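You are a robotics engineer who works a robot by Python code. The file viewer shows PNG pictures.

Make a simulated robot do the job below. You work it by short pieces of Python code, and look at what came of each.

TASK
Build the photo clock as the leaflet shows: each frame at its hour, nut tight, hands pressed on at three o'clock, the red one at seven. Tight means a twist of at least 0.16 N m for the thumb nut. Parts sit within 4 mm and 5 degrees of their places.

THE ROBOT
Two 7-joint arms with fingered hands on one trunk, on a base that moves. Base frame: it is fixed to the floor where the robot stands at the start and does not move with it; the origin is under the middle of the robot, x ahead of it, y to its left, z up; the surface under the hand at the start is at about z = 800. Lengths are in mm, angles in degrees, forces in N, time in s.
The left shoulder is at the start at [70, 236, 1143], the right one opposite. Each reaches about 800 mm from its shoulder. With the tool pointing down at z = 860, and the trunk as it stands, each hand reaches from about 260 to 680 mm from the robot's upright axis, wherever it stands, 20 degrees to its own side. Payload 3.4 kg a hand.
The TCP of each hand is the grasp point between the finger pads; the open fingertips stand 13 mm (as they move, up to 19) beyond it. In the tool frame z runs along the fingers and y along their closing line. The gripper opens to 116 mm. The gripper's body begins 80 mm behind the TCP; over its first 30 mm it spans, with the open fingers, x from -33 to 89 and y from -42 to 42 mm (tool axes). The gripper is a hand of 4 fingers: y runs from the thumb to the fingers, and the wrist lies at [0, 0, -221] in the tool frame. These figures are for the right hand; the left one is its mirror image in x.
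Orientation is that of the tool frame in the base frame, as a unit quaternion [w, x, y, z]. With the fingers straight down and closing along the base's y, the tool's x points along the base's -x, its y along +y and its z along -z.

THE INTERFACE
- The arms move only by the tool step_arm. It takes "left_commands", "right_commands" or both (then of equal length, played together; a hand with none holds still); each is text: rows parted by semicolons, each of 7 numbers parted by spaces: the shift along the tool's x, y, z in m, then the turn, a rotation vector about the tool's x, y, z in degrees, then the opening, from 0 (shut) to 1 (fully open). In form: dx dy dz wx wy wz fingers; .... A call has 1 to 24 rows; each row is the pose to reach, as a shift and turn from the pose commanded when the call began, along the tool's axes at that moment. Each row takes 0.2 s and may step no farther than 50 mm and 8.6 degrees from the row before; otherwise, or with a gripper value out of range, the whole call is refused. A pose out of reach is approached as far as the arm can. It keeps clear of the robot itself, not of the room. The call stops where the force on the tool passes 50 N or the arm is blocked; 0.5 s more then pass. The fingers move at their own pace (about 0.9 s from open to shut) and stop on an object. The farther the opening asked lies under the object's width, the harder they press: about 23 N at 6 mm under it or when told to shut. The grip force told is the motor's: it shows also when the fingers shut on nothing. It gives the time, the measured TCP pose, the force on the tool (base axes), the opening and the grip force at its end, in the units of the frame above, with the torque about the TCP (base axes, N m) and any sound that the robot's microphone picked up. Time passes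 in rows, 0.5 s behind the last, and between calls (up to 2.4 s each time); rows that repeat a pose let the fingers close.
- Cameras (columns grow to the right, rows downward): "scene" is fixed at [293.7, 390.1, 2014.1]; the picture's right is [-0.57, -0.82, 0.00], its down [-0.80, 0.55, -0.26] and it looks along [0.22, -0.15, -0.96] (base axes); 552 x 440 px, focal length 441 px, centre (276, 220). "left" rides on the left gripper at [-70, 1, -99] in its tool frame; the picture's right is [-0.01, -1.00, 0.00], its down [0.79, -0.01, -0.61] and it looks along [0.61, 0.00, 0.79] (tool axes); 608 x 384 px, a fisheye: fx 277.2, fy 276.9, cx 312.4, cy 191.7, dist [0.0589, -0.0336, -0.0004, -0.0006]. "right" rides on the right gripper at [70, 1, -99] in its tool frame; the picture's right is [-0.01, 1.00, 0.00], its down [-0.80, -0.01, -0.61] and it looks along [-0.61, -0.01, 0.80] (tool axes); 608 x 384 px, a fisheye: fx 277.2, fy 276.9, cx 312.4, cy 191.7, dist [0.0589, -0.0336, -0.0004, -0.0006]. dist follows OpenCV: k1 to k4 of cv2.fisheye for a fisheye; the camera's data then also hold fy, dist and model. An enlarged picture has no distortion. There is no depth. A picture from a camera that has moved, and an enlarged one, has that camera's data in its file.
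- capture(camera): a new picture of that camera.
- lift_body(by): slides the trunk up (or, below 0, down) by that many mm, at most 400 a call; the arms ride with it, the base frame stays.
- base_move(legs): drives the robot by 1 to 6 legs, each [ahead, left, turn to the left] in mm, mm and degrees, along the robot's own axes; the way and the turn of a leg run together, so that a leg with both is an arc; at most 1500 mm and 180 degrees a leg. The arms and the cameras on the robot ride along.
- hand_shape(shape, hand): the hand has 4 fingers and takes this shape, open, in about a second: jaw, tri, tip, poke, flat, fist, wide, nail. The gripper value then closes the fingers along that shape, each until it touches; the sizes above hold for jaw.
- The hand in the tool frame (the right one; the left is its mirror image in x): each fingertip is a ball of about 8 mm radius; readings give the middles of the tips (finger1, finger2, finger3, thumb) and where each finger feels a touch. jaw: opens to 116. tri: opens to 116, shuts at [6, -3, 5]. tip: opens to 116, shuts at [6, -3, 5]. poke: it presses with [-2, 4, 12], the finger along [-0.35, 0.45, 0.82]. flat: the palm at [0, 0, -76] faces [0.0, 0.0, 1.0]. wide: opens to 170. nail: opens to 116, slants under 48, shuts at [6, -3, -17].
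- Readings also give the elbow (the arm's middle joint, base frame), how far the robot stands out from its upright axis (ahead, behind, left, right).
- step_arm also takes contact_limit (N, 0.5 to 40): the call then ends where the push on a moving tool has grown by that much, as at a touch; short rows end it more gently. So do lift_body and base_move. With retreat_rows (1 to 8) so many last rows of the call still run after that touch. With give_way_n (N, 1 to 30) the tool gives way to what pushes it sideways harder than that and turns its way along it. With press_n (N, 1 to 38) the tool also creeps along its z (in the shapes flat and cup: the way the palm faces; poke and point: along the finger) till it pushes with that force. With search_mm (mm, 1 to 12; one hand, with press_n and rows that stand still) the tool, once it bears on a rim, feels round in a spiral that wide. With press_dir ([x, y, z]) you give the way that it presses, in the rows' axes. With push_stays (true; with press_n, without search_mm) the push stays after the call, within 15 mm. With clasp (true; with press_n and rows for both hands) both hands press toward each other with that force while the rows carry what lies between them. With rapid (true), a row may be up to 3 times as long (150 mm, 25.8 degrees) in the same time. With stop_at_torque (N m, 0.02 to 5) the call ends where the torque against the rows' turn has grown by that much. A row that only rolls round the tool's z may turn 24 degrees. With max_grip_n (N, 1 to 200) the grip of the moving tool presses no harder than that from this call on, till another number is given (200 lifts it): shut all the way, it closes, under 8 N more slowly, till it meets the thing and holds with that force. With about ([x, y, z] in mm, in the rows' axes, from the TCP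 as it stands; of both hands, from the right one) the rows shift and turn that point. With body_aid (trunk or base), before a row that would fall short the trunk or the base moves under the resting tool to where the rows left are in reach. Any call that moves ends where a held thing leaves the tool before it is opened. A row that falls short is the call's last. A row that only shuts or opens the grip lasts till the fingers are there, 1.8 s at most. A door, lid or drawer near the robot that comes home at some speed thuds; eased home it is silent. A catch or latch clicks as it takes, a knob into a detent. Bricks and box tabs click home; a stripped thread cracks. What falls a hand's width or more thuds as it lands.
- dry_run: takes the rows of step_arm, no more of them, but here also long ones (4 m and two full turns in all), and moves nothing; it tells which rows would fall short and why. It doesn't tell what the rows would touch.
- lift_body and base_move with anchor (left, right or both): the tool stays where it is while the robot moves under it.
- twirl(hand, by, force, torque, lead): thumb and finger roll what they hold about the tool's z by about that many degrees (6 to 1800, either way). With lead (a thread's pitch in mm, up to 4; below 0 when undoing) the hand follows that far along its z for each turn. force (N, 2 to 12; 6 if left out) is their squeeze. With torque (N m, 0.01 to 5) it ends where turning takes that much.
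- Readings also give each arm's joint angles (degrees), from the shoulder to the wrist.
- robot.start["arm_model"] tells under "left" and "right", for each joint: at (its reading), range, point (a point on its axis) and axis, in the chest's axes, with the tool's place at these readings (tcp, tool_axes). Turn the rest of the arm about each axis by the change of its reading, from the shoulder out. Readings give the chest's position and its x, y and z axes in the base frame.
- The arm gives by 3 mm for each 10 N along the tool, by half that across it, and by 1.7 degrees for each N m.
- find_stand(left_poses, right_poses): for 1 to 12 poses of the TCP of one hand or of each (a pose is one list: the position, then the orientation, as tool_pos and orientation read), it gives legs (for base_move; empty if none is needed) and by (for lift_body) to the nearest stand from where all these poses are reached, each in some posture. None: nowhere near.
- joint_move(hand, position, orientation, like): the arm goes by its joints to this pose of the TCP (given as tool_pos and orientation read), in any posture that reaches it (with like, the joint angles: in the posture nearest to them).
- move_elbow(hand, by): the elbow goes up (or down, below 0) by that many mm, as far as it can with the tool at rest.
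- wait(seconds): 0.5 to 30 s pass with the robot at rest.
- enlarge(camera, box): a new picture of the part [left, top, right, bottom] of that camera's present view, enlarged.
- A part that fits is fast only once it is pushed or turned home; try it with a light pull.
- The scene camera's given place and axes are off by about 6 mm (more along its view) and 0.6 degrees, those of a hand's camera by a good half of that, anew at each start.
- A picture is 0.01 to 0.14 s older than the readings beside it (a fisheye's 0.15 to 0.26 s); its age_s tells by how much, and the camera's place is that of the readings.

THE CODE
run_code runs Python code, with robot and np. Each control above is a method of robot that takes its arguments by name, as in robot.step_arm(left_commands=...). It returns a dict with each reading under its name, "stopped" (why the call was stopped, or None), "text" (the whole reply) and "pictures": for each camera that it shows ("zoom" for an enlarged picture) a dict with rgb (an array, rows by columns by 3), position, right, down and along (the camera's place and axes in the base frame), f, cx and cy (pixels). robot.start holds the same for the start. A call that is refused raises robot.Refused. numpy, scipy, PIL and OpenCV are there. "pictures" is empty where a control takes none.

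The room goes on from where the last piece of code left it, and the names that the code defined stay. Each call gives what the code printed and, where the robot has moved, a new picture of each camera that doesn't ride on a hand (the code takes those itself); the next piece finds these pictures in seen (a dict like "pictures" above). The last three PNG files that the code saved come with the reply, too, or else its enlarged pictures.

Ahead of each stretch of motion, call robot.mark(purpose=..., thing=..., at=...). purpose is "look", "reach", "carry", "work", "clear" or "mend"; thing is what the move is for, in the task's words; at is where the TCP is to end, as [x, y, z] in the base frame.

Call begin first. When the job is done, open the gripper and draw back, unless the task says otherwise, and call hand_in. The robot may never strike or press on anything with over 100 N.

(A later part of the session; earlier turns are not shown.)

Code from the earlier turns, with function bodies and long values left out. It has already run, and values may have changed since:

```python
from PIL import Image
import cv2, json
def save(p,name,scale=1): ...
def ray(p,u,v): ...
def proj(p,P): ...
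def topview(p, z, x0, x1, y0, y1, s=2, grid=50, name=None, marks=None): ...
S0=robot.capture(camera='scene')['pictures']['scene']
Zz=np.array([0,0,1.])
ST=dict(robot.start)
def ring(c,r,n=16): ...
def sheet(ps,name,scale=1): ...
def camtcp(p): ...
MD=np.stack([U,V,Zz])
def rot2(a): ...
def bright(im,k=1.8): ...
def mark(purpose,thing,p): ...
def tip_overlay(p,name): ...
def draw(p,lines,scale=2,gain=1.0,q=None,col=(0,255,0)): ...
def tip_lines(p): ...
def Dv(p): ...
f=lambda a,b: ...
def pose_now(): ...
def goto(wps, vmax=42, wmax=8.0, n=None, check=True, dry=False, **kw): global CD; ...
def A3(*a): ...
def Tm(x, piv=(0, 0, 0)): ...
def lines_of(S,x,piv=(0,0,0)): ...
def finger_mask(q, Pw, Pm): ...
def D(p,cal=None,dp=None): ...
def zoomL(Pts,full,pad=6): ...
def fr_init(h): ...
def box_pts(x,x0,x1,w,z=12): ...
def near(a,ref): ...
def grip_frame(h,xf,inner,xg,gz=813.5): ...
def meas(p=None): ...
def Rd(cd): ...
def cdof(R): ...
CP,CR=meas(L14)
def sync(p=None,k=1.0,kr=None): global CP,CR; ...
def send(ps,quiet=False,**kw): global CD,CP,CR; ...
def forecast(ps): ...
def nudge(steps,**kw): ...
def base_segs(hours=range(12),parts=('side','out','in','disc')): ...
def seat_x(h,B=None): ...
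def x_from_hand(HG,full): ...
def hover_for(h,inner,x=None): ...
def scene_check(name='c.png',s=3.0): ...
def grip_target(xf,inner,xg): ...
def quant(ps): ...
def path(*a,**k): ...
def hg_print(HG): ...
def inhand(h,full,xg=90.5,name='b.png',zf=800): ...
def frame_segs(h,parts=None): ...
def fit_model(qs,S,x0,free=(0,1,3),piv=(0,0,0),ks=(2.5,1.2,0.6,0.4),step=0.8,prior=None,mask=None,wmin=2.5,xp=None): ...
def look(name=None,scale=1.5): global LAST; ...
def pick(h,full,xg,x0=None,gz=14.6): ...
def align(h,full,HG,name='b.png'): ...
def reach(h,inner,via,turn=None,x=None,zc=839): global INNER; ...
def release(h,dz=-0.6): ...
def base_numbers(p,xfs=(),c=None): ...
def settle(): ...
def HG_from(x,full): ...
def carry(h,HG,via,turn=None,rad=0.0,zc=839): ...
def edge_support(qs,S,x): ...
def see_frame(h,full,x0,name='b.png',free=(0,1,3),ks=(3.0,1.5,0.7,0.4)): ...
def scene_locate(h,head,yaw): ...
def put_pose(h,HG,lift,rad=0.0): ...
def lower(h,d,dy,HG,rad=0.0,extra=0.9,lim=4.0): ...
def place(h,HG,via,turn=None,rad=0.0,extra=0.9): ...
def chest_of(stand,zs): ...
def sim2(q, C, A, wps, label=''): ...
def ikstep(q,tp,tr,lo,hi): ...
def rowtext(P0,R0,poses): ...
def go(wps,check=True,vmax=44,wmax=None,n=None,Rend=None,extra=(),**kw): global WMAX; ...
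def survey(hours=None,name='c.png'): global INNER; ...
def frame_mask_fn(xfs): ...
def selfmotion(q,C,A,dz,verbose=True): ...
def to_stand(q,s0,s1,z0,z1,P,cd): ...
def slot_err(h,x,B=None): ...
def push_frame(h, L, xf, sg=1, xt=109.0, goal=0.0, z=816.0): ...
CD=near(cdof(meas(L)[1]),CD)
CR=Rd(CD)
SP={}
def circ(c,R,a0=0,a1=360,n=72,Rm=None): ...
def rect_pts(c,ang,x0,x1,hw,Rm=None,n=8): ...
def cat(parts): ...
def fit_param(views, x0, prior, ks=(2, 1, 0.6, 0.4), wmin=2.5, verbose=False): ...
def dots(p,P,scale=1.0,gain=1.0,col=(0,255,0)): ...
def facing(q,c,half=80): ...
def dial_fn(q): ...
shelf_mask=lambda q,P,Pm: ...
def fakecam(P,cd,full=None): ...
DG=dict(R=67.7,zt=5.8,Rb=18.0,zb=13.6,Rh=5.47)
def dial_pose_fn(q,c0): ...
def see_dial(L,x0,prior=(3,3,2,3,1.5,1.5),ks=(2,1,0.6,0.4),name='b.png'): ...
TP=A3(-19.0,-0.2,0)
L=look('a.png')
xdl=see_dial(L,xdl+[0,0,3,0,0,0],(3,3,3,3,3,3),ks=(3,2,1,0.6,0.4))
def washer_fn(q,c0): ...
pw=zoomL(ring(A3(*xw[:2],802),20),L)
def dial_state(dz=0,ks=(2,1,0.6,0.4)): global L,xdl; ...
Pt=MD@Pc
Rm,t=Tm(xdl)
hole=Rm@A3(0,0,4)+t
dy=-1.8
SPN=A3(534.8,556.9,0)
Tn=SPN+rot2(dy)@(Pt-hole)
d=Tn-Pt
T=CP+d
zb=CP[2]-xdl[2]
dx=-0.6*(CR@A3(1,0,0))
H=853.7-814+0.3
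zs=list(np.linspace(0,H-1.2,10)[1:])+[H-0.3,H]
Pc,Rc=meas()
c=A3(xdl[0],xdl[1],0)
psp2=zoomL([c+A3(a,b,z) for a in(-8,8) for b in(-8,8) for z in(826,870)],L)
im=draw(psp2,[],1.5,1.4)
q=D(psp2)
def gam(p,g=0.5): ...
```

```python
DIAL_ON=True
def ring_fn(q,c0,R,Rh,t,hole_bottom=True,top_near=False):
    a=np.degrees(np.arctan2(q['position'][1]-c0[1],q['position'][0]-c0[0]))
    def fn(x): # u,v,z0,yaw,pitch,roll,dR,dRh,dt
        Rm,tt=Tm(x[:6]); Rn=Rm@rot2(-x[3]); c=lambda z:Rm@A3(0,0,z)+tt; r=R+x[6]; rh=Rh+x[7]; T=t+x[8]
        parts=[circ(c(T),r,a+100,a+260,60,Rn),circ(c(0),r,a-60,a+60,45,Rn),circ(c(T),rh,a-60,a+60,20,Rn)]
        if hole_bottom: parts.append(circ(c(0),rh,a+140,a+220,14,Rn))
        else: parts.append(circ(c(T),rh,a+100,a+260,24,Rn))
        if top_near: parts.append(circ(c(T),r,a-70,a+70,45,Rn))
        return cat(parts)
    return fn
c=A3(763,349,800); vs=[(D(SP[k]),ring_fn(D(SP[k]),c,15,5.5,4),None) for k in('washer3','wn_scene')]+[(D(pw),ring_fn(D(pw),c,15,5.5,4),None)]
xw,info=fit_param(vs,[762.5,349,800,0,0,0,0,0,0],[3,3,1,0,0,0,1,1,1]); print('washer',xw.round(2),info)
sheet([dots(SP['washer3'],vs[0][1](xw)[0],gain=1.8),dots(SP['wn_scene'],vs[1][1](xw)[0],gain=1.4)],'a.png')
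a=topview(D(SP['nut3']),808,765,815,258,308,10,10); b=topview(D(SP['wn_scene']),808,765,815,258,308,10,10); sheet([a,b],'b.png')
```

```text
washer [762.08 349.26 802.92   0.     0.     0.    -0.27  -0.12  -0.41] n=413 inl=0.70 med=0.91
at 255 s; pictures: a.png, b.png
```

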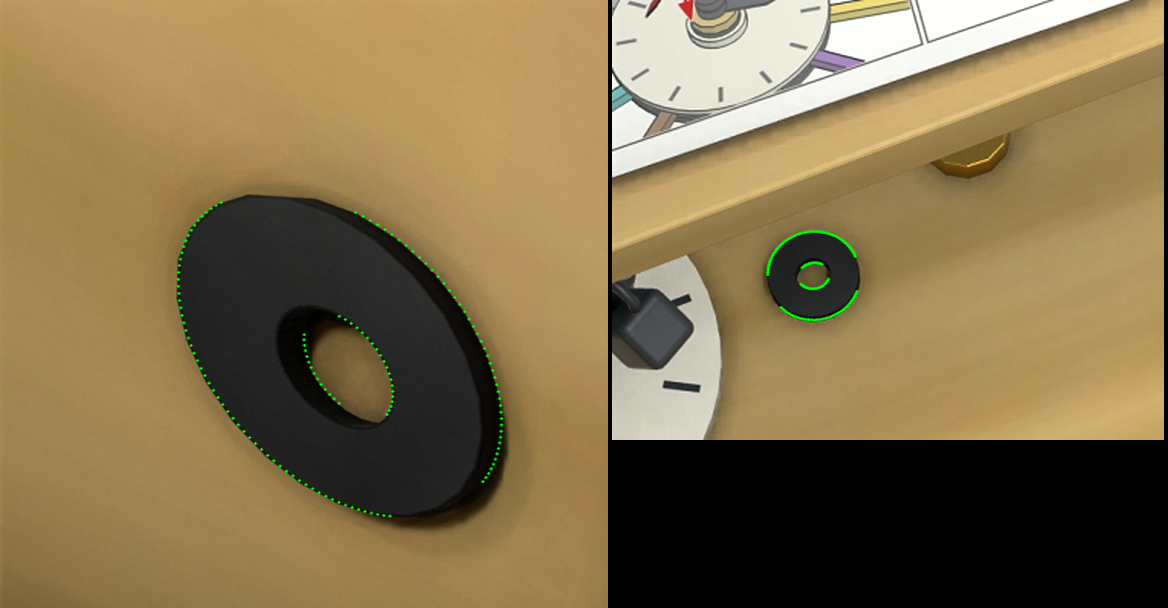

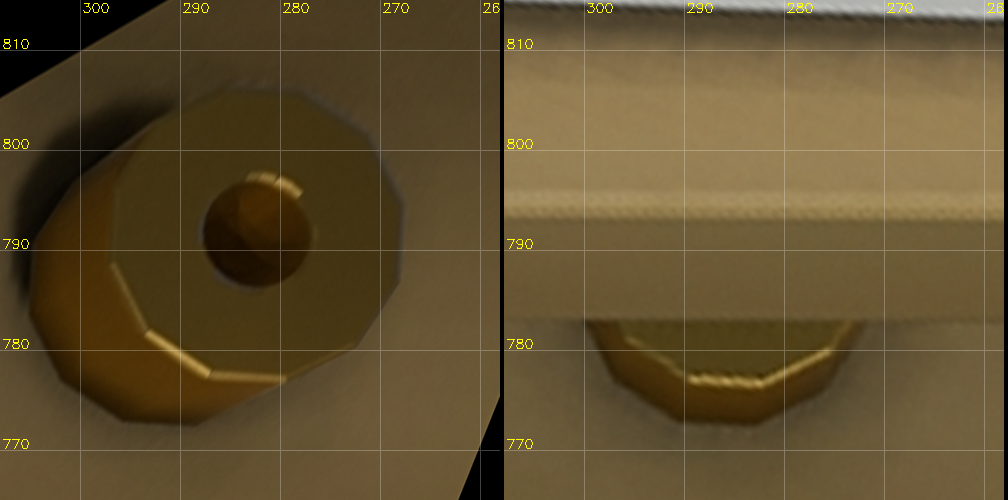

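```python
def tcp_for(c,cd,off=TP): return (A3(c[0],c[1],0)-Rd(cd)@off)[:2]
mark('clear','dial',(CP[0]+30,CP[1]+13,836))
r=nudge([(0,0,1.5,0,0.0),(0,0,2.5,0,0.30)],quiet=True); print(ST['left_gripper_width'],ST['left_contact_force'],ST['left_fingertips'])
sync(None,0.7,0.3)
Tw=tcp_for((762.5,349.2),-155); mark('reach','washer',(*Tw,795)); ex=Rd(CD)[:,0]
r=go([(CP[0]+ex[0]*4,CP[1]+ex[1]*4,828,CD,0.3),(CP[0]+ex[0]*40,CP[1]+ex[1]*40,836,CD,0.3),(670,500,836,-156,0.3),(Tw[0]-6,Tw[1]+10,824,-155,0.3),(*Tw,810,-155,0.3)])
settle(); L=look('a.png')
def see_ring(L,x0,R,Rh,t,prior=(3,3,2,0,0,0,0,0,0),ks=(2,1,0.6,0.4),name='b.png',gain=1.8,mask=finger_mask,**kw):
    x0=np.r_[x0,np.zeros(9-len(x0))]; c=A3(*x0[:3]); p=zoomL(ring(c+[0,0,t/2],R+5),L); fn=ring_fn(D(p),c,R,Rh,t,**kw)
    x,info=fit_param([(D(p),fn,mask)],x0,prior,ks); Pc,Rc=camtcp(L); tl=(MD@Rc).T@(x[:3]-MD@Pc); print('ring',x.round(2),info,'in tool',tl.round(2))
    if name: Image.fromarray(dots(p,fn(x)[0],1.3,gain)).save(name)
    return x,tl,p
xw,tl,_=see_ring(L,[762.5,349.2,800],15,5.5,4,(3,3,0.7,0,0,0,1,1,1)); print(ST['left_fingertips'])
SP['nut4']=zoomL(ring(A3(790.5,285.7,804),20),L)
survey([12,1,2,3,4,5,6,7,8,9,10,11])
```

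```text
33.7 [-0.1, 0.4, -0.4] [[-19.2, 24.5, -17.5], [19.9, 25.2, -16.4], [18.9, -24.2, -17.0], [-18.7, -24.4, -17.1]]
forecast: rows 12 shelf clearance 22 at [ 633.  488. 1061.] max v 611 q7 -70..-43 end q [ 58.  71. -48.  69.  76. -97. -43.] elbow [489. 444. 999.] err 0.0
t=259.5 stop=None uvz=[781.11 356.48 809.5 ] cd=-155.17 tilt=0.16 w=34.6 gf=0.0 F=[0.3, 0.2, -0.9] T=[0.01, 0.02, 0.03]
   q [56.9, 70.6, -46.0, 70.2, 75.8, -97.9, -42.8] elbow [488. 443. 997.] chest z 1040.6
   | left joints allow a turn about the tool's z of: [130.0, -210.0]
   cmd [779.8  357.05 810.  ] -155.0
look: tcp [779.93 357.61 809.91] cd -155.1 | off from commanded [ 0.12  0.56 -0.09] [ 0.11  0.01 -0.1 ]
ring [762.98 349.89 800.02   0.     0.     0.     0.26  -0.22  -0.82] n=139 inl=0.96 med=0.52 in tool [-18.35   0.49  10.03]
[[-19.2, 24.5, -17.5], [19.9, 25.2, -16.4], [19.5, -25.1, -16.5], [-18.7, -24.4, -17.1]]
frame 12: head radial 0.2 across 0.4 turn 0.0  n=180 inl=1.00 med=0.25
frame 1: head radial 0.5 across -1.6 turn -0.8  n=122 inl=0.94 med=0.34
frame 2: head radial 1.8 across -8.0 turn 1.4  n=48 inl=0.56 med=1.16
frame 3: head radial -0.8 across 5.9 turn -5.0  n=129 inl=0.61 med=1.25
frame 4: head radial 0.5 across -7.0 turn 1.2  n=129 inl=0.79 med=0.49
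frame 5: head radial 1.1 across 2.0 turn 1.0  n=180 inl=1.00 med=0.20
frame 6: head radial -0.3 across -2.2 turn -1.3  n=180 inl=0.97 med=0.44
frame 7: head radial 0.4 across -2.5 turn -1.7  n=180 inl=1.00 med=0.17
frame 8: head radial -0.1 across 0.1 turn 0.1  n=180 inl=0.99 med=0.30
frame 9: head radial -0.6 across 0.2 turn -0.3  n=180 inl=0.97 med=0.43
frame 10: head radial 0.4 across -2.4 turn -1.7  n=174 inl=0.87 med=0.67
frame 11: head radial 0.4 across -0.7 turn -0.7  n=180 inl=1.00 med=0.20
at 260 s; pictures: scene, a.png, b.png
```

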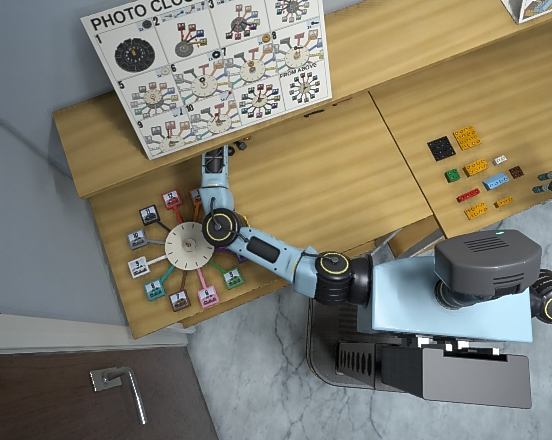

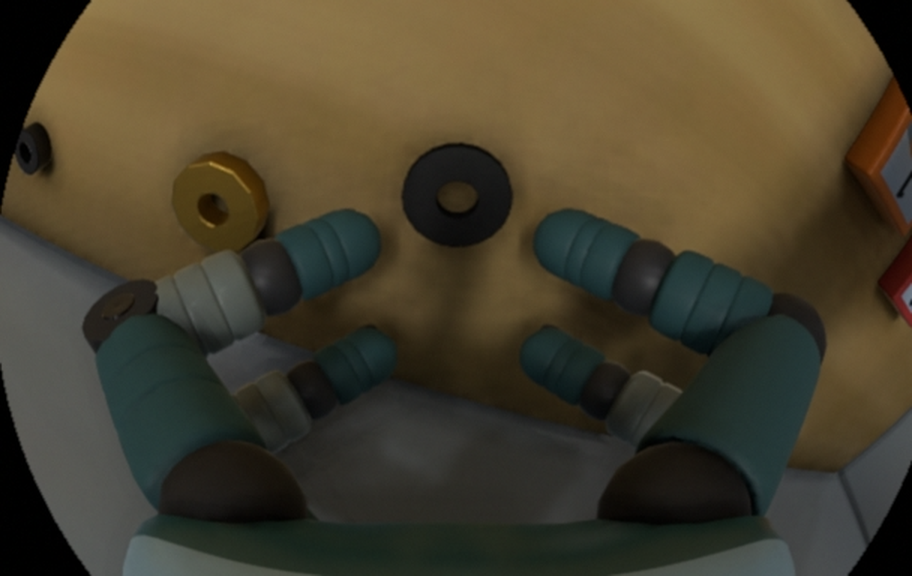

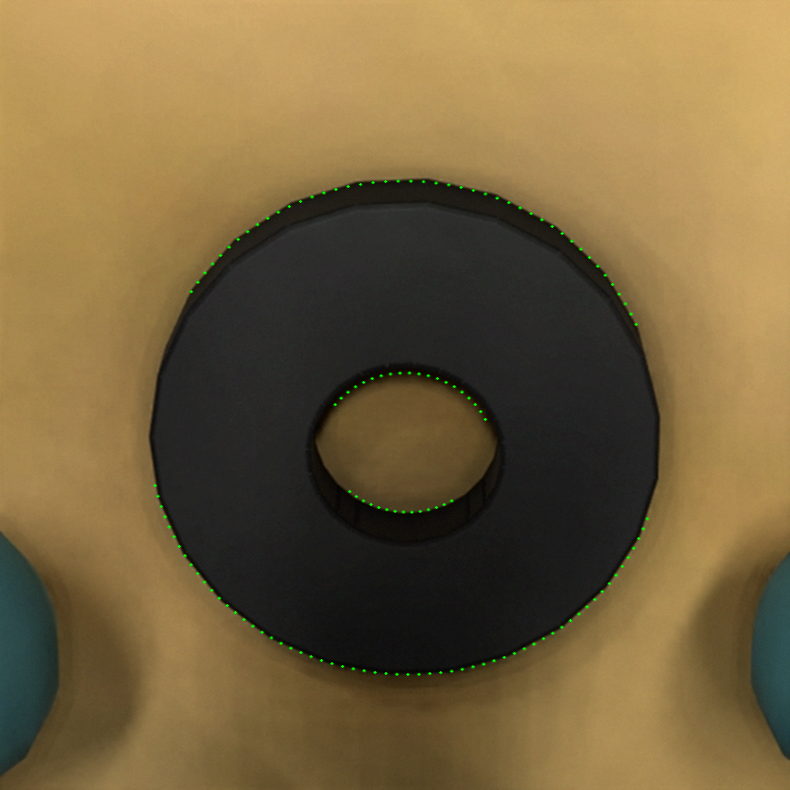

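```python
def px_tool(L,u,v,xp):
    o,d=ray(D(L),u,v); Pc,Rc=camtcp(L); Rt=MD@Rc; o=Rt.T@(o-MD@Pc); d=Rt.T@d; return o+d*(xp-o[0])/d[0]
print('tip',px_tool(L,345/1.5,242/1.5,-19).round(1),'dip',px_tool(L,270/1.5,274/1.5,-19).round(1),'mid',px_tool(L,205/1.5,298/1.5,-19).round(1),'knee',px_tool(L,120/1.5,308/1.5,-29).round(1))
sync(L,1.0,0.3); Rt=MD@camtcp(L)[1]; d=Rt@A3(tl[0]+18.8,tl[1],0); H=tl[2]+7.7
r=nudge([(d[0],d[1],-z,0) for z in(4,10,H-3,H-1.5)],quiet=True)
r=nudge([(0,0,0,0)]*4,press_n=3); print(ST['left_fingertips'])
L=look('a.png'); xw,tl,_=see_ring(L,xw[:3],15.2,5.3,3.2,(3,3,1,0,0,0,0,0,0))
if abs(tl[0]+19)<1.5 and abs(tl[1])<2.5 and ST['left_contact_force'][2]>1:
    r=nudge([(0,0,0,0,0.0)]*6,press_n=3,max_grip_n=5); print(ST['left_fingertips'])
    L=look('a.png'); xw,tl,_=see_ring(L,xw[:3],15.2,5.3,3.2,(3,3,1,0,0,0,0,0,0))
```

```text
tip [-19.   26.1 -15.8] dip [-19.   40.1 -28.4] mid [-19.   52.5 -36.7] knee [-29.   59.8 -52.1]
t=262.2 stop=None uvz=[780.81 357.44 792.6 ] cd=-155.06 tilt=0.16 w=33.8 gf=0.0 F=[0.7, -0.2, 4.0] T=[0.0, 0.02, 0.02]
   q [54.8, 70.5, -46.3, 69.9, 76.0, -95.3, -42.9] elbow [488. 446. 992.] chest z 1040.7
   | left_mean force: [0.3, 0.39, 1.29]
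   | left_touch: [[-19.0, 23.8, -8.1], [18.2, 24.1, -8.2], [17.7, -23.6, -8.1], [-22.5, -24.5, -8.1]]
   | left joints allow a turn about the tool's z of: [130.0, -210.0]
   cmd [780.54 357.35 792.6 ] -155.03
[[-19.2, 24.5, -17.5], [19.9, 25.2, -16.4], [19.5, -25.1, -16.5], [-18.7, -24.4, -17.1]]
look: tcp [780.4  357.62 792.2 ] cd -155.02 | off from commanded [-0.15  0.27 -0.4 ] [ 0.06 -0.05  0.01]
ring [763.47 348.76 799.92   0.     0.     0.     0.     0.     0.  ] n=139 inl=0.94 med=0.43 in tool [-18.95   1.01  -7.91]
t=264.1 stop=None uvz=[780.91 357.46 791.5 ] cd=-155.06 tilt=0.16 w=14.1 gf=5.0 F=[-0.2, -0.3, 1.6] T=[-0.03, 0.03, 0.0]
   q [54.7, 70.5, -46.4, 69.9, 76.0, -95.2, -42.9] elbow [488. 446. 992.] chest z 1040.6
   | left_mean force: [0.21, 0.1, 2.6]
   | left_touch: [[-18.6, 14.5, -12.6], -, -, [-19.7, -13.6, -14.0]]
   | left joints allow a turn about the tool's z of: [130.0, -210.0]
   cmd [780.54 357.35 791.5 ] -155.03
[[-19.2, 17.9, -18.5], [19.0, 5.8, -18.5], [19.0, -6.9, -18.3], [-19.0, -17.0, -19.4]]
look: tcp [780.43 357.04 791.16] cd -155.12 | off from commanded [-0.11 -0.31 -0.34] [ 0.06 -0.04 -0.09]
ring [763.83 348.78 799.76   0.     0.     0.     0.     0.     0.  ] n=116 inl=0.93 med=0.40 in tool [-18.27   0.44  -8.76]
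at 264 s; pictures: scene, a.png, b.png
```

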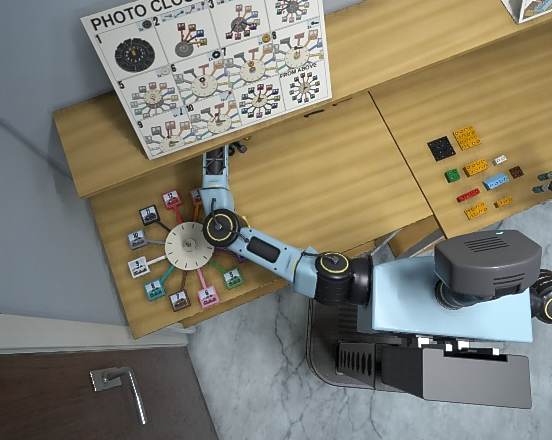

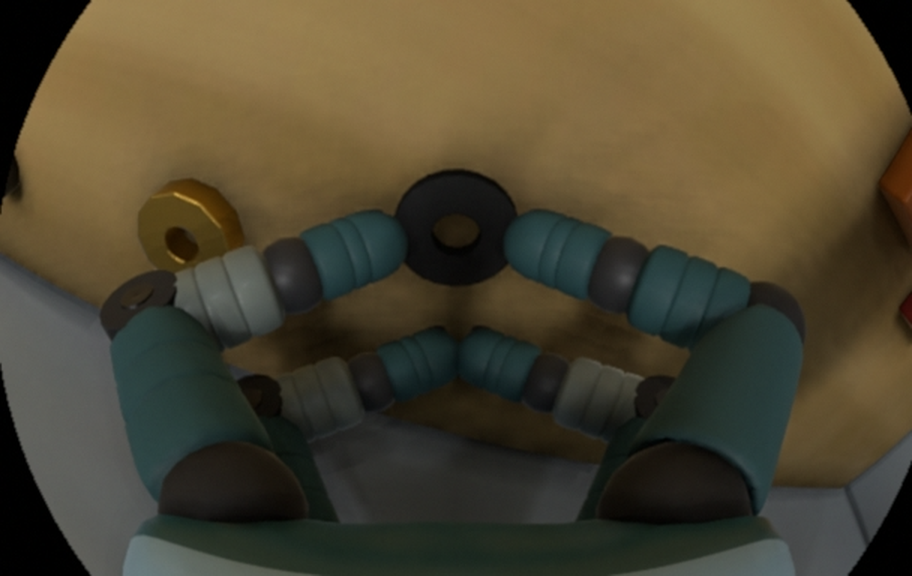

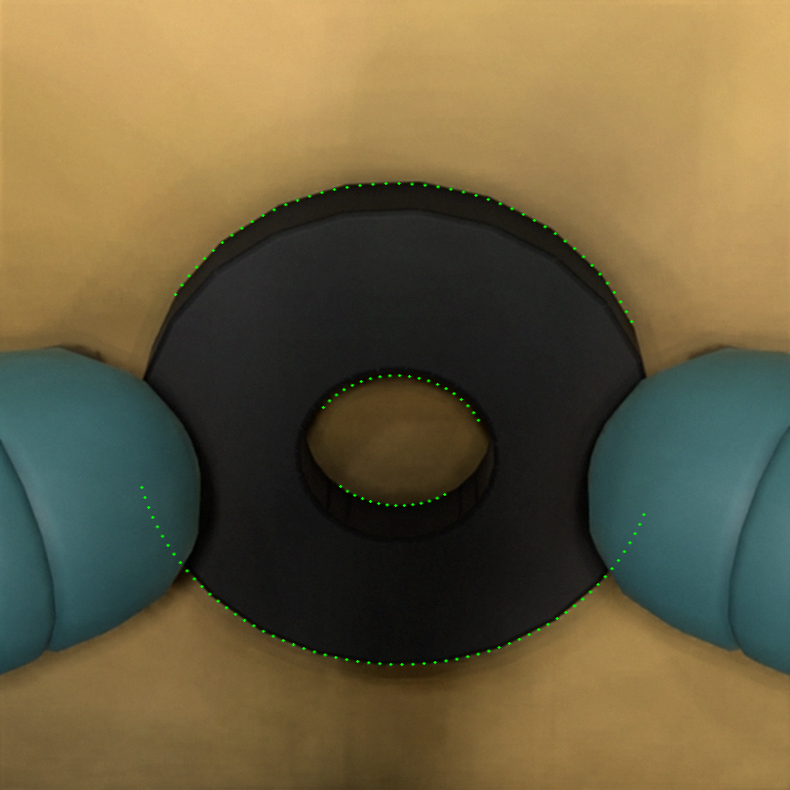

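```python
sync(L,1.0,0.0); mark('carry','washer',(552,564.5,819))
r=nudge([(0,0,1.5,0),(0,0,5,0),(0,0,11,0),(-1,0,16,0)]); print(ST['left_fingertips'])
L=look('a.png'); Pc,Rc=camtcp(L); xw,tl,_=see_ring(L,MD@(Pc+Rc@(tl+[0,0,1])),15.2,5.3,3.2,(3,3,3,0,4,4,0,0,0),ks=(3,2,1,0.6,0.4))
```

```text
t=265.4 stop=None uvz=[779.11 357.3  806.9 ] cd=-155.06 tilt=0.16 w=11.6 gf=4.9 F=[-0.1, 0.0, -0.1] T=[0.04, -0.01, 0.03]
   q [56.2, 70.7, -45.7, 70.5, 75.8, -97.5, -42.7] elbow [487. 445. 996.] chest z 1040.6
   | left_touch: [[-18.4, 13.2, -9.8], -, -, [-17.8, -14.0, -9.4]]
   | left joints allow a turn about the tool's z of: [130.0, -210.0]
   cmd [779.43 357.04 807.16] -155.03
[[-18.8, 16.8, -18.4], [19.0, 6.6, -17.9], [19.4, -6.3, -17.8], [-19.6, -16.1, -18.2]]
look: tcp [779.68 357.59 806.65] cd -155.08 | off from commanded [ 0.25  0.55 -0.51] [ 0.1  -0.04 -0.05]
ring [763.98 349.84 812.2    0.    -2.71   1.23   0.     0.     0.  ] n=112 inl=0.88 med=0.50 in tool [-17.78   0.41  -5.68]
at 265 s; pictures: scene, a.png, b.png
```

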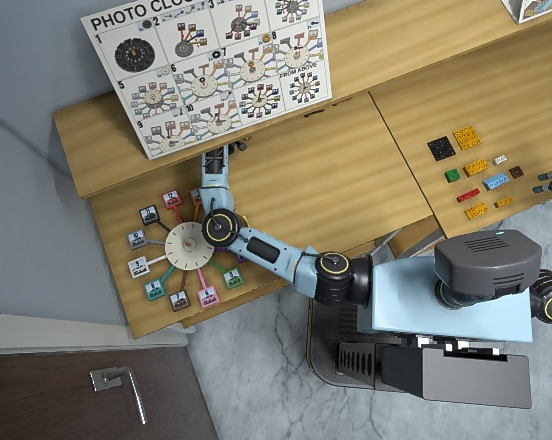

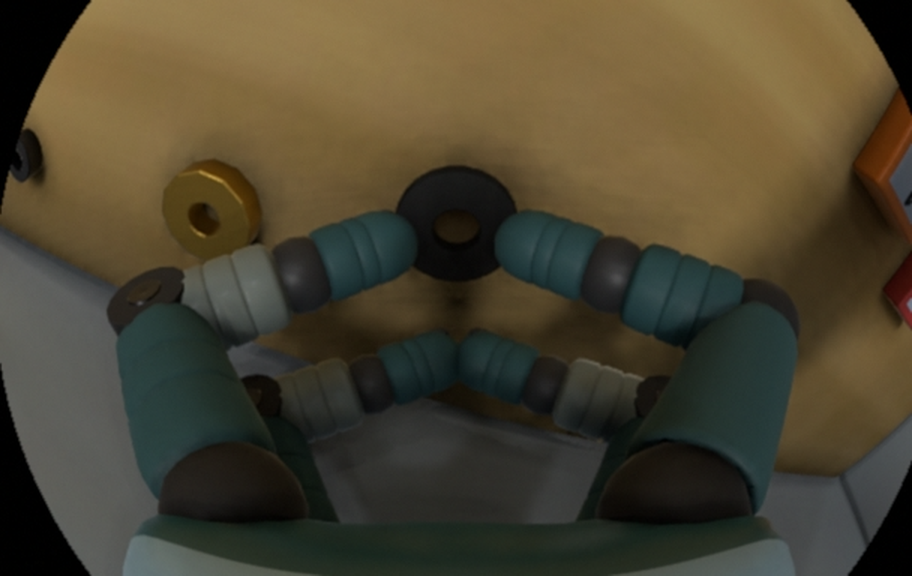

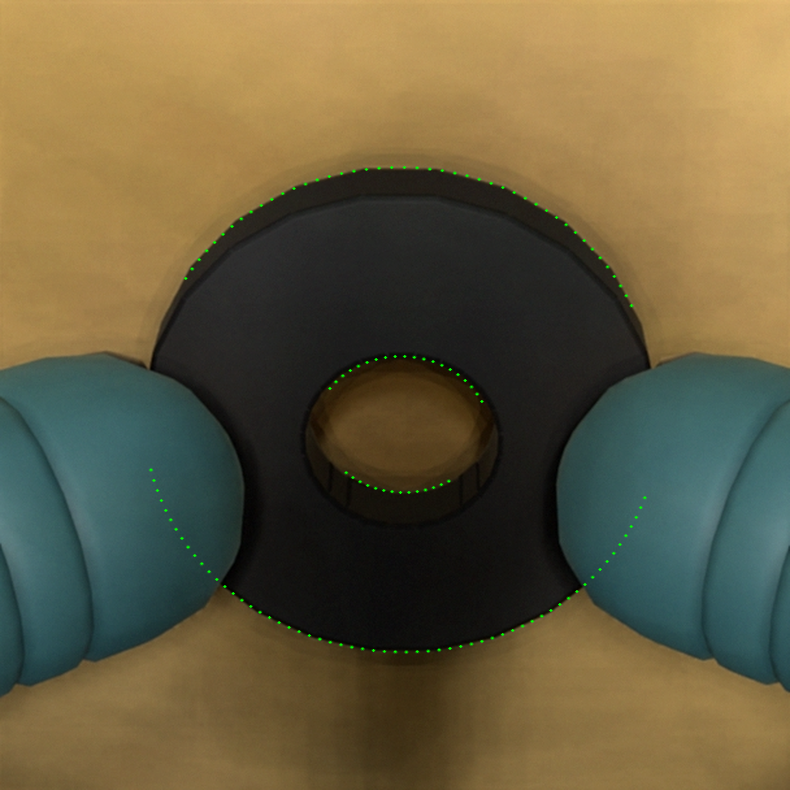

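```python
r=settle(); print(ST.get('left_touch'),ST['left_fingertips'],ST['left_grasp_force'])
L=look('a.png'); xw,tl,p=see_ring(L,xw[:6],15.2,5.3,3.2,(3,3,3,0,4,4,0,0,0))
x2,tl2,p=see_ring(L,np.r_[xw[:3],0,0,0],15.2,5.3,3.2,(3,3,3,0,0,0,0,0,0),name=None)
x3,tl3,p=see_ring(L,np.r_[xw[:3],0,0,0],15.0,5.5,4.0,(3,3,3,0,4,4,0,1,1),name='c.png',top_near=True,gain=3)
```

```text
[[-17.7, 13.7, -10.5], None, None, [-17.8, -13.4, -10.2]] [[-18.8, 16.8, -18.4], [19.0, 6.6, -17.9], [19.4, -6.3, -17.8], [-19.6, -16.1, -18.2]] 4.8
look: tcp [779.66 357.54 806.62] cd -155.09 | off from commanded [ 0.23  0.5  -0.54] [ 0.1  -0.02 -0.06]
ring [763.86 349.78 812.33   0.    -2.29   1.01   0.     0.     0.  ] n=112 inl=0.97 med=0.38 in tool [-17.87   0.42  -5.84]
ring [763.29 349.53 813.53   0.     0.     0.     0.     0.     0.  ] n=112 inl=0.81 med=0.56 in tool [-18.49   0.4   -7.03]
ring [762.83 349.35 815.52   0.    -6.68   3.11   0.    -1.05  -3.39] n=156 inl=0.91 med=0.60 in tool [-18.98   0.36  -9.03]
at 266 s; pictures: scene, a.png, b.png, c.png
```

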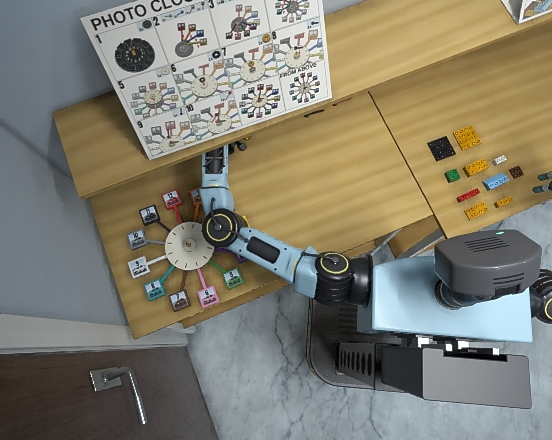

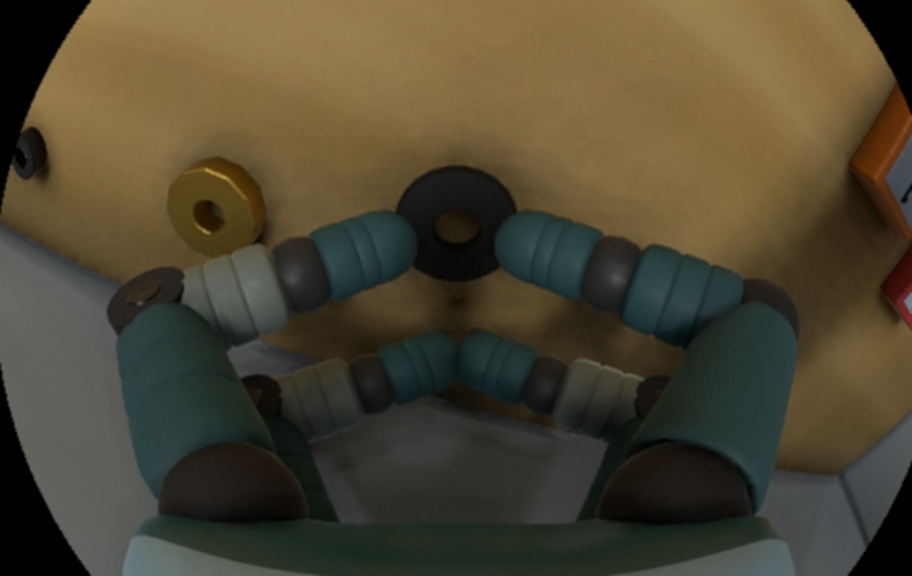

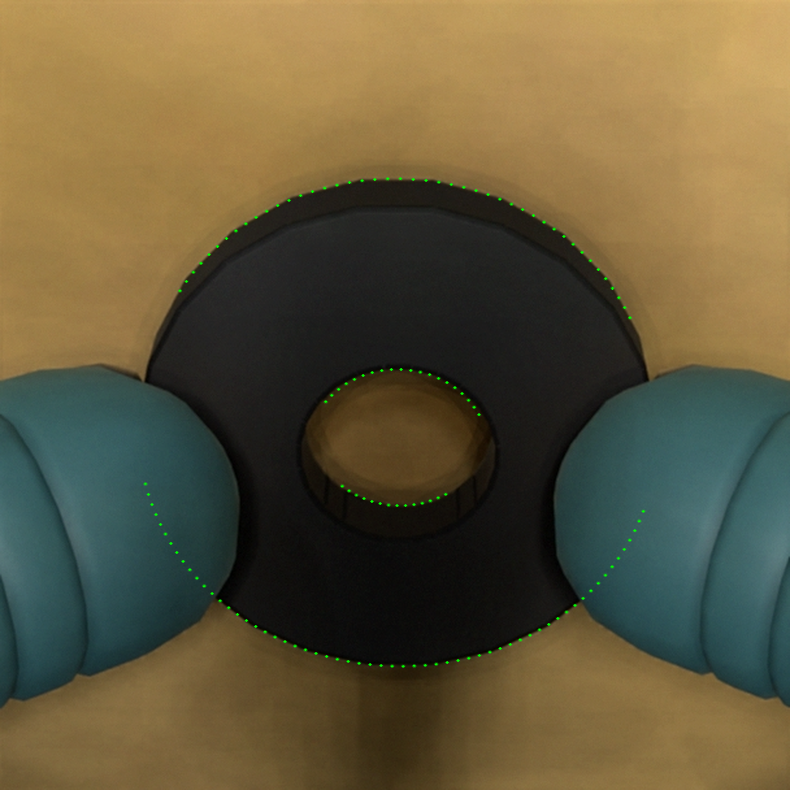

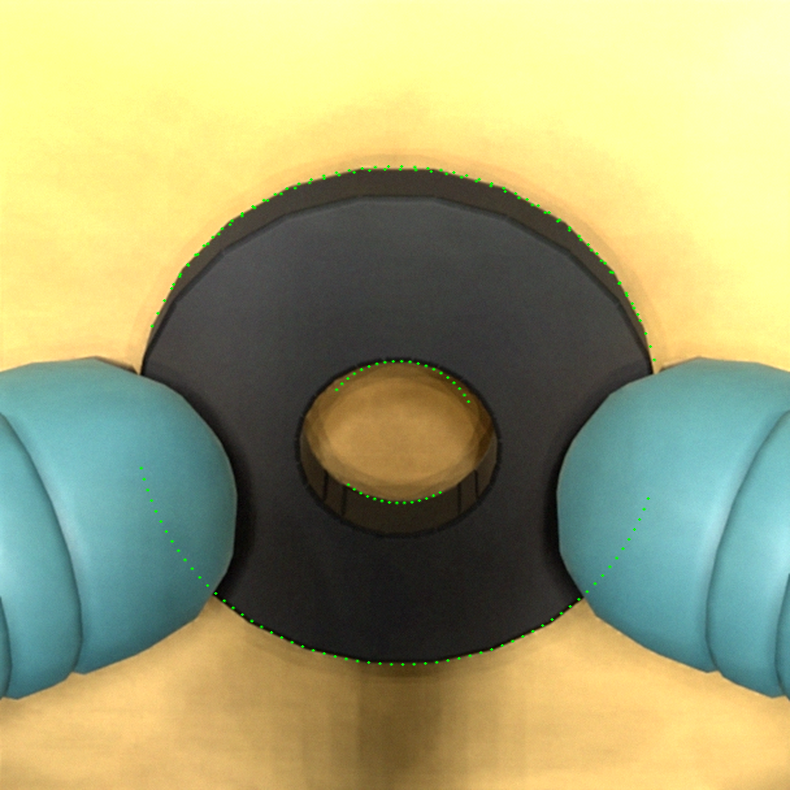

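```python
def sil(q,c,R,z0,z1,n=12):
    d=q['position'][:2]-np.array(c[:2]); L_=np.linalg.norm(d); a=np.arctan2(d[1],d[0]); b=np.arccos(R/L_); P=[]
    for s in(-1,1):
        for z in np.linspace(z0,z1,n): P.append([c[0]+R*np.cos(a+s*b),c[1]+R*np.sin(a+s*b),z])
    return np.array(P),np.tile(Zz,(len(P),1)).astype(float)
def spindle_parts(q,u,v,dz,G_,a):
    R1,R2,R3,R4,z1,z2,z3,z4,z5,z6,z7=G_; c=lambda z:A3(u,v,z+dz)
    return dict(t=[sil(q,(u,v),R1,831+dz,z1-1+dz,8),circ(c(z1),R1,a-50,a+50,12)],
      s2=[circ(c(z2),R2,a-50,a+50,12),sil(q,(u,v),R2,z2+2.5+dz,z3-0.7+dz),circ(c(z3),R2,a-50,a+50,12)],
      s3=[circ(c(z4),R3,a-50,a+50,12),sil(q,(u,v),R3,z4+2.5+dz,z5-0.7+dz),circ(c(z5),R3,a-50,a+50,12)],
      pin=[circ(c(z6),R4,a-50,a+50,8),sil(q,(u,v),R4,z6+2.2+dz,z7-0.3+dz),circ(c(z7),R4,a-60,a+60,8),circ(c(z7),R4,a+120,a+240,8)])
q=D(psp2); Pd=A3(534.1,555.18,813.91); a0=np.degrees(np.arctan2(q['position'][1]-Pd[1],q['position'][0]-Pd[0])); e1=rot2(a0)[:,0]; e2=rot2(a0)[:,1]
def fn(x):
    c=Pd+e1*x[0]+e2*x[1]; return cat(sum(spindle_parts(q,c[0],c[1],-0.09,x[2:],a0).values(),[]))
xs,info=fit_param([(q,fn,None)],[0.45,-0.3,5,4,3,1.5,839.5,841.5,850.3,851.2,860.3,861.2,866.8],[0.05,1,0.2,0.2,0.2,0.2,1,1,1,1,1,1,1],ks=(0.6,0.4,0.25)); print(xs.round(2),info)
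Image.fromarray(dots(psp2,fn(xs)[0],1.5,1.3)).save('a.png')
```

```text
[  0.44  -0.35   4.87   3.91   2.85   1.61 839.76 841.45 850.75 851.23 861.   860.75 867.64] n=172 inl=0.89 med=0.41
at 266 s; pictures: a.png
```

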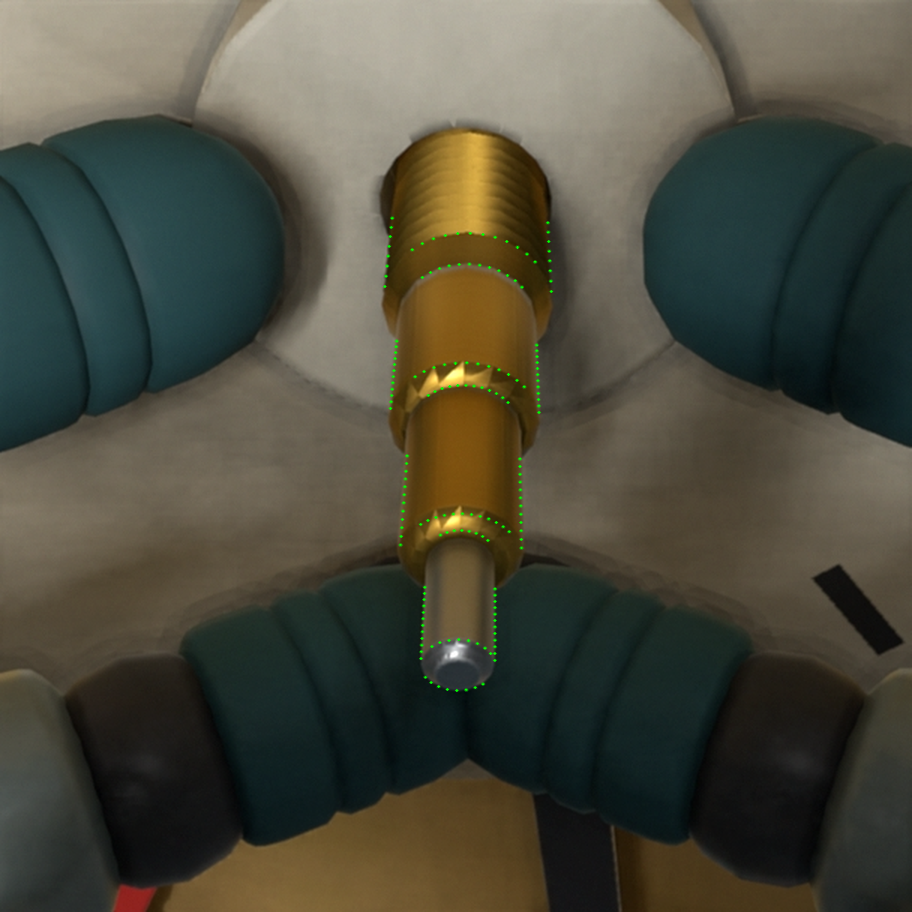

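```python
SG=[4.87,3.91,2.85,1.61,839.8,841.45,850.7,851.25,860.45,861.6,867.64]; XD=np.array([534.9,556.3,814,0.1,0,0])
def dial_only_fn(x):
    Rm,t=Tm(x); c=lambda z:Rm@A3(0,0,z)+t; Rn=Rm@rot2(-x[3])
    return cat([circ(c(DG['zt']),DG['R'],n=120,Rm=Rn)]+[rect_pts(c(DG['zt']),30*k,50.2,62.1,1.25,Rm) for k in range(12)])
def see_spindle(L,parts=('pin',),name='c.png',mask=None,off=(-0.55,0.1),extra=None):
    p1=zoomL(ring(A3(XD[0],XD[1],820),69),L)
    xd_,info=fit_param([(D(p1),dial_only_fn,mask or finger_mask)],XD,(3,3,2,3,0.3,0.3),(3,2,1,0.6,0.4)); print('dial',xd_.round(2),info)
    dz=xd_[2]-814; c=A3(xd_[0]+off[0],xd_[1]+off[1],0); zlo={'t':828,'s2':838,'s3':848,'pin':854}[parts[0]]
    p2=zoomL([c+A3(a,b,z) for a in(-10,10) for b in(-10,10) for z in(zlo,870)],L); q=D(p2); a=np.degrees(np.arctan2(q['position'][1]-c[1],q['position'][0]-c[0]))
    def fn(x):
        P=spindle_parts(q,x[0],x[1],dz,SG,a); return cat(sum([P[k] for k in parts],[]))
    xs,info=fit_param([(q,fn,None)],c[:2],(1,1),(1.0,0.6,0.35)); print('spindle',xs.round(2),'dz',round(dz,2),info,'from dial',(xs-xd_[:2]).round(2))
    if name: sheet([dots(p1,dial_only_fn(xd_)[0]),dots(p2,fn(xs)[0],gain=1.3)],name)
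    return A3(xs[0],xs[1],dz),xd_
WT=A3(-18.2,0.4,-6.6); SPN=A3(534.6,556.4,0)
sync(L,1.0,0.3); T=tcp_for(SPN,-155,WT); print(T)
r=go([(770,359,826,-155,0),(660,415,842,-155,0),(585,478,850,-155,0),(T[0]+8,T[1]-32,866,-155,0),(T[0],T[1]-1,865,-155,0),(*T,858,-155,0),(*T,847.5,-155,0)],vmax=36)
settle(); L=look('a.png'); Pc,Rc=camtcp(L); print(ST.get('left_touch'))
sp,xd_=see_spindle(L)
xw,tl,_=see_ring(L,MD@(Pc+Rc@WT),15.2,5.3,3.2,(3,3,1,0,2,2,0,0,0)); print('offset',(sp-xw[:3])[:2].round(2))
```

```text
[550.92575442 564.45417548]
forecast: rows 14 shelf clearance 17 at [ 626.  430. 1068.] max v 600 q7 -67..-37 end q [ 57. 135. -76. 104. 110. -75. -67.] elbow [ 257.  526. 1140.] err 0.0
t=269.5 stop=stopped in row 14 (left hand): the held thing left the tool; the commanded pose is now the measured one uvz=[549.61 564.41 847.1 ] cd=-155.06 tilt=0.16 w=1.5 gf=0.0 F=[-0.1, 0.1, -0.2] T=[0.01, 0.0, -0.04]
   q [56.7, 135.0, -76.0, 104.8, 110.0, -74.4, -67.3] elbow [ 253.  526. 1142.] chest z 1039.6
   | left joints allow a turn about the tool's z of: [100.0, -260.0]
   | stopped in row 14 (left hand): the held thing left the tool; the commanded pose is now the measured one
   cmd [549.61 564.41 847.1 ] -155.06
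look: tcp [548.31 564.22 847.24] cd -155.15 | off from commanded [-1.3  -0.18  0.14] [ 0.13 -0.07 -0.15]
[[-16.2, 2.3, -17.2], None, None, [-16.0, -1.3, -17.3]]
dial [534.11 555.65 813.59   0.1   -0.07  -0.03] n=262 inl=0.95 med=0.38
spindle [533.92 555.33] dz -0.41 n=20 inl=0.75 med=0.67 from dial [-0.18 -0.33]
ring [532.72 556.72 853.32   0.     0.34   0.05   0.     0.     0.  ] n=20 inl=0.40 med=1.81 in tool [-17.12   0.28  -5.84]
offset [ 1.21 -1.39]
at 270 s; pictures: scene, a.png, c.png, b.png
```

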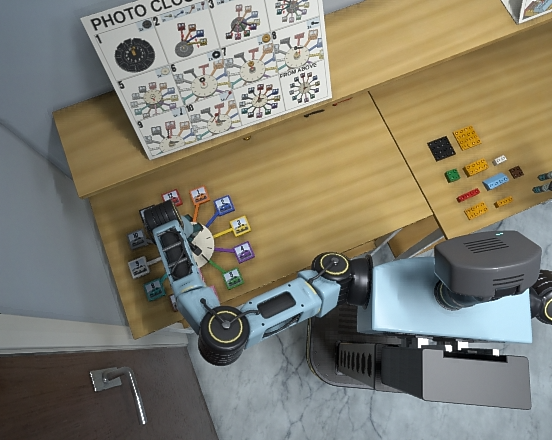

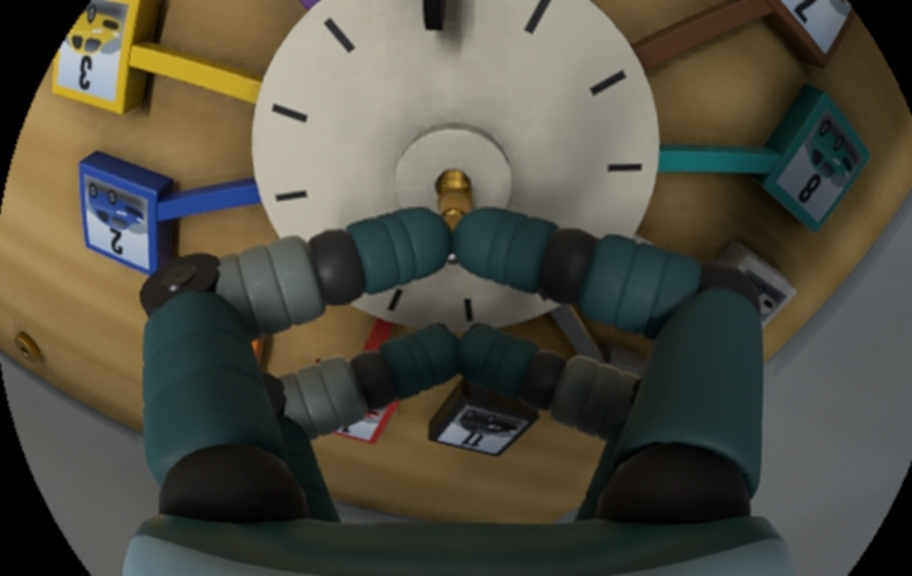

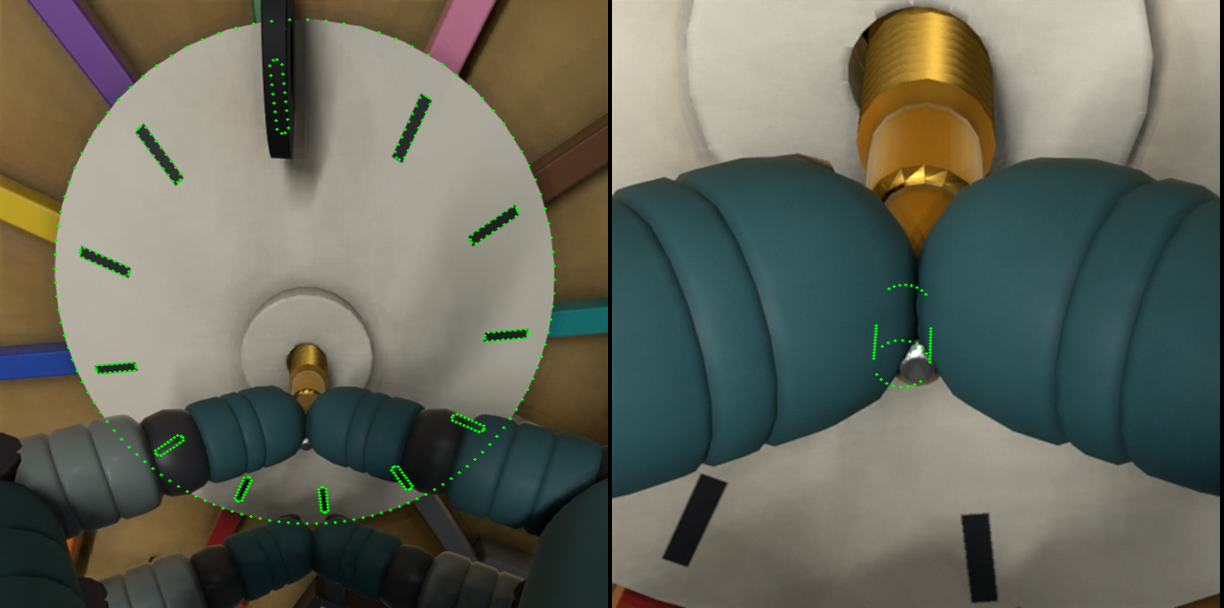

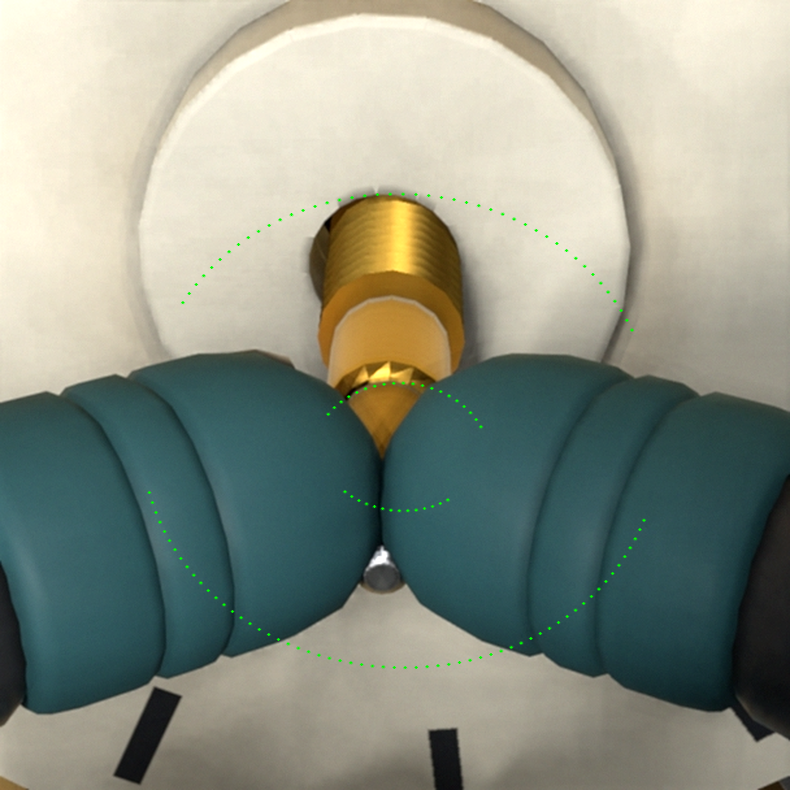

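```python
print(r['text'][-900:])
L=look('a.png')
uv=proj(D(S0),A3(480,535,814)); p=robot.enlarge(camera='scene',box=[int(uv[0]-75),int(uv[1]-60),int(uv[0]+75),int(uv[1]+60)])['pictures']['zoom']; save(p,'b.png',2)
p=robot.enlarge(camera='left',box=[220,0,380,110])['pictures']['zoom']; save(p,'c.png',1.5)
```

```text
7.3]
left_elbow: [353.1, 465.3, 1141.9]
right_tool_pos: [171.1, -390.8, 993.3]
right_orientation: [0.002, 0.53, 0.848, 0.001]
right_contact_force: [-0.4, -0.5, -0.3]
right_ft_torque: [0.0, 0.05, 0.02]
right_gripper_width: 115.8
right_grasp_force: 0.1
right_shape: jaw
right_fingertips: [[19.0, 66.7, 5.0], [-18.3, 65.8, 4.9], [-18.5, -65.9, 5.1], [18.4, -66.4, 3.8]]
right_joint angles: [124.9, 83.6, -90.6, 123.8, 113.7, -115.1, -19.6]
right_elbow: [-100.1, -395.0, 1076.0]
left joints allow a turn about the tool's z of: [100.0, -260.0]
trunk travel left (down, up): [-546.0, 394.0]
robot x, y, heading: [123.8, 71.2, -39.0]
stands out: [383.0, 263.0, 682.0, 569.0]
chest position: [127.3, 70.8, 1039.6]
chest axes: [[0.7751, -0.6319, -0.0007], [0.6319, 0.7751, -0.0006], [0.0009, 0.0001, 1.0]]
stopped in row 14 (left hand): the held thing left the tool; the commanded pose is now the measured one
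look: tcp [548.31 564.22 847.24] cd -155.15 | off from commanded [-1.3  -0.18  0.14] [ 0.13 -0.07 -0.15]
at 270 s; pictures: a.png, b.png, c.png
```

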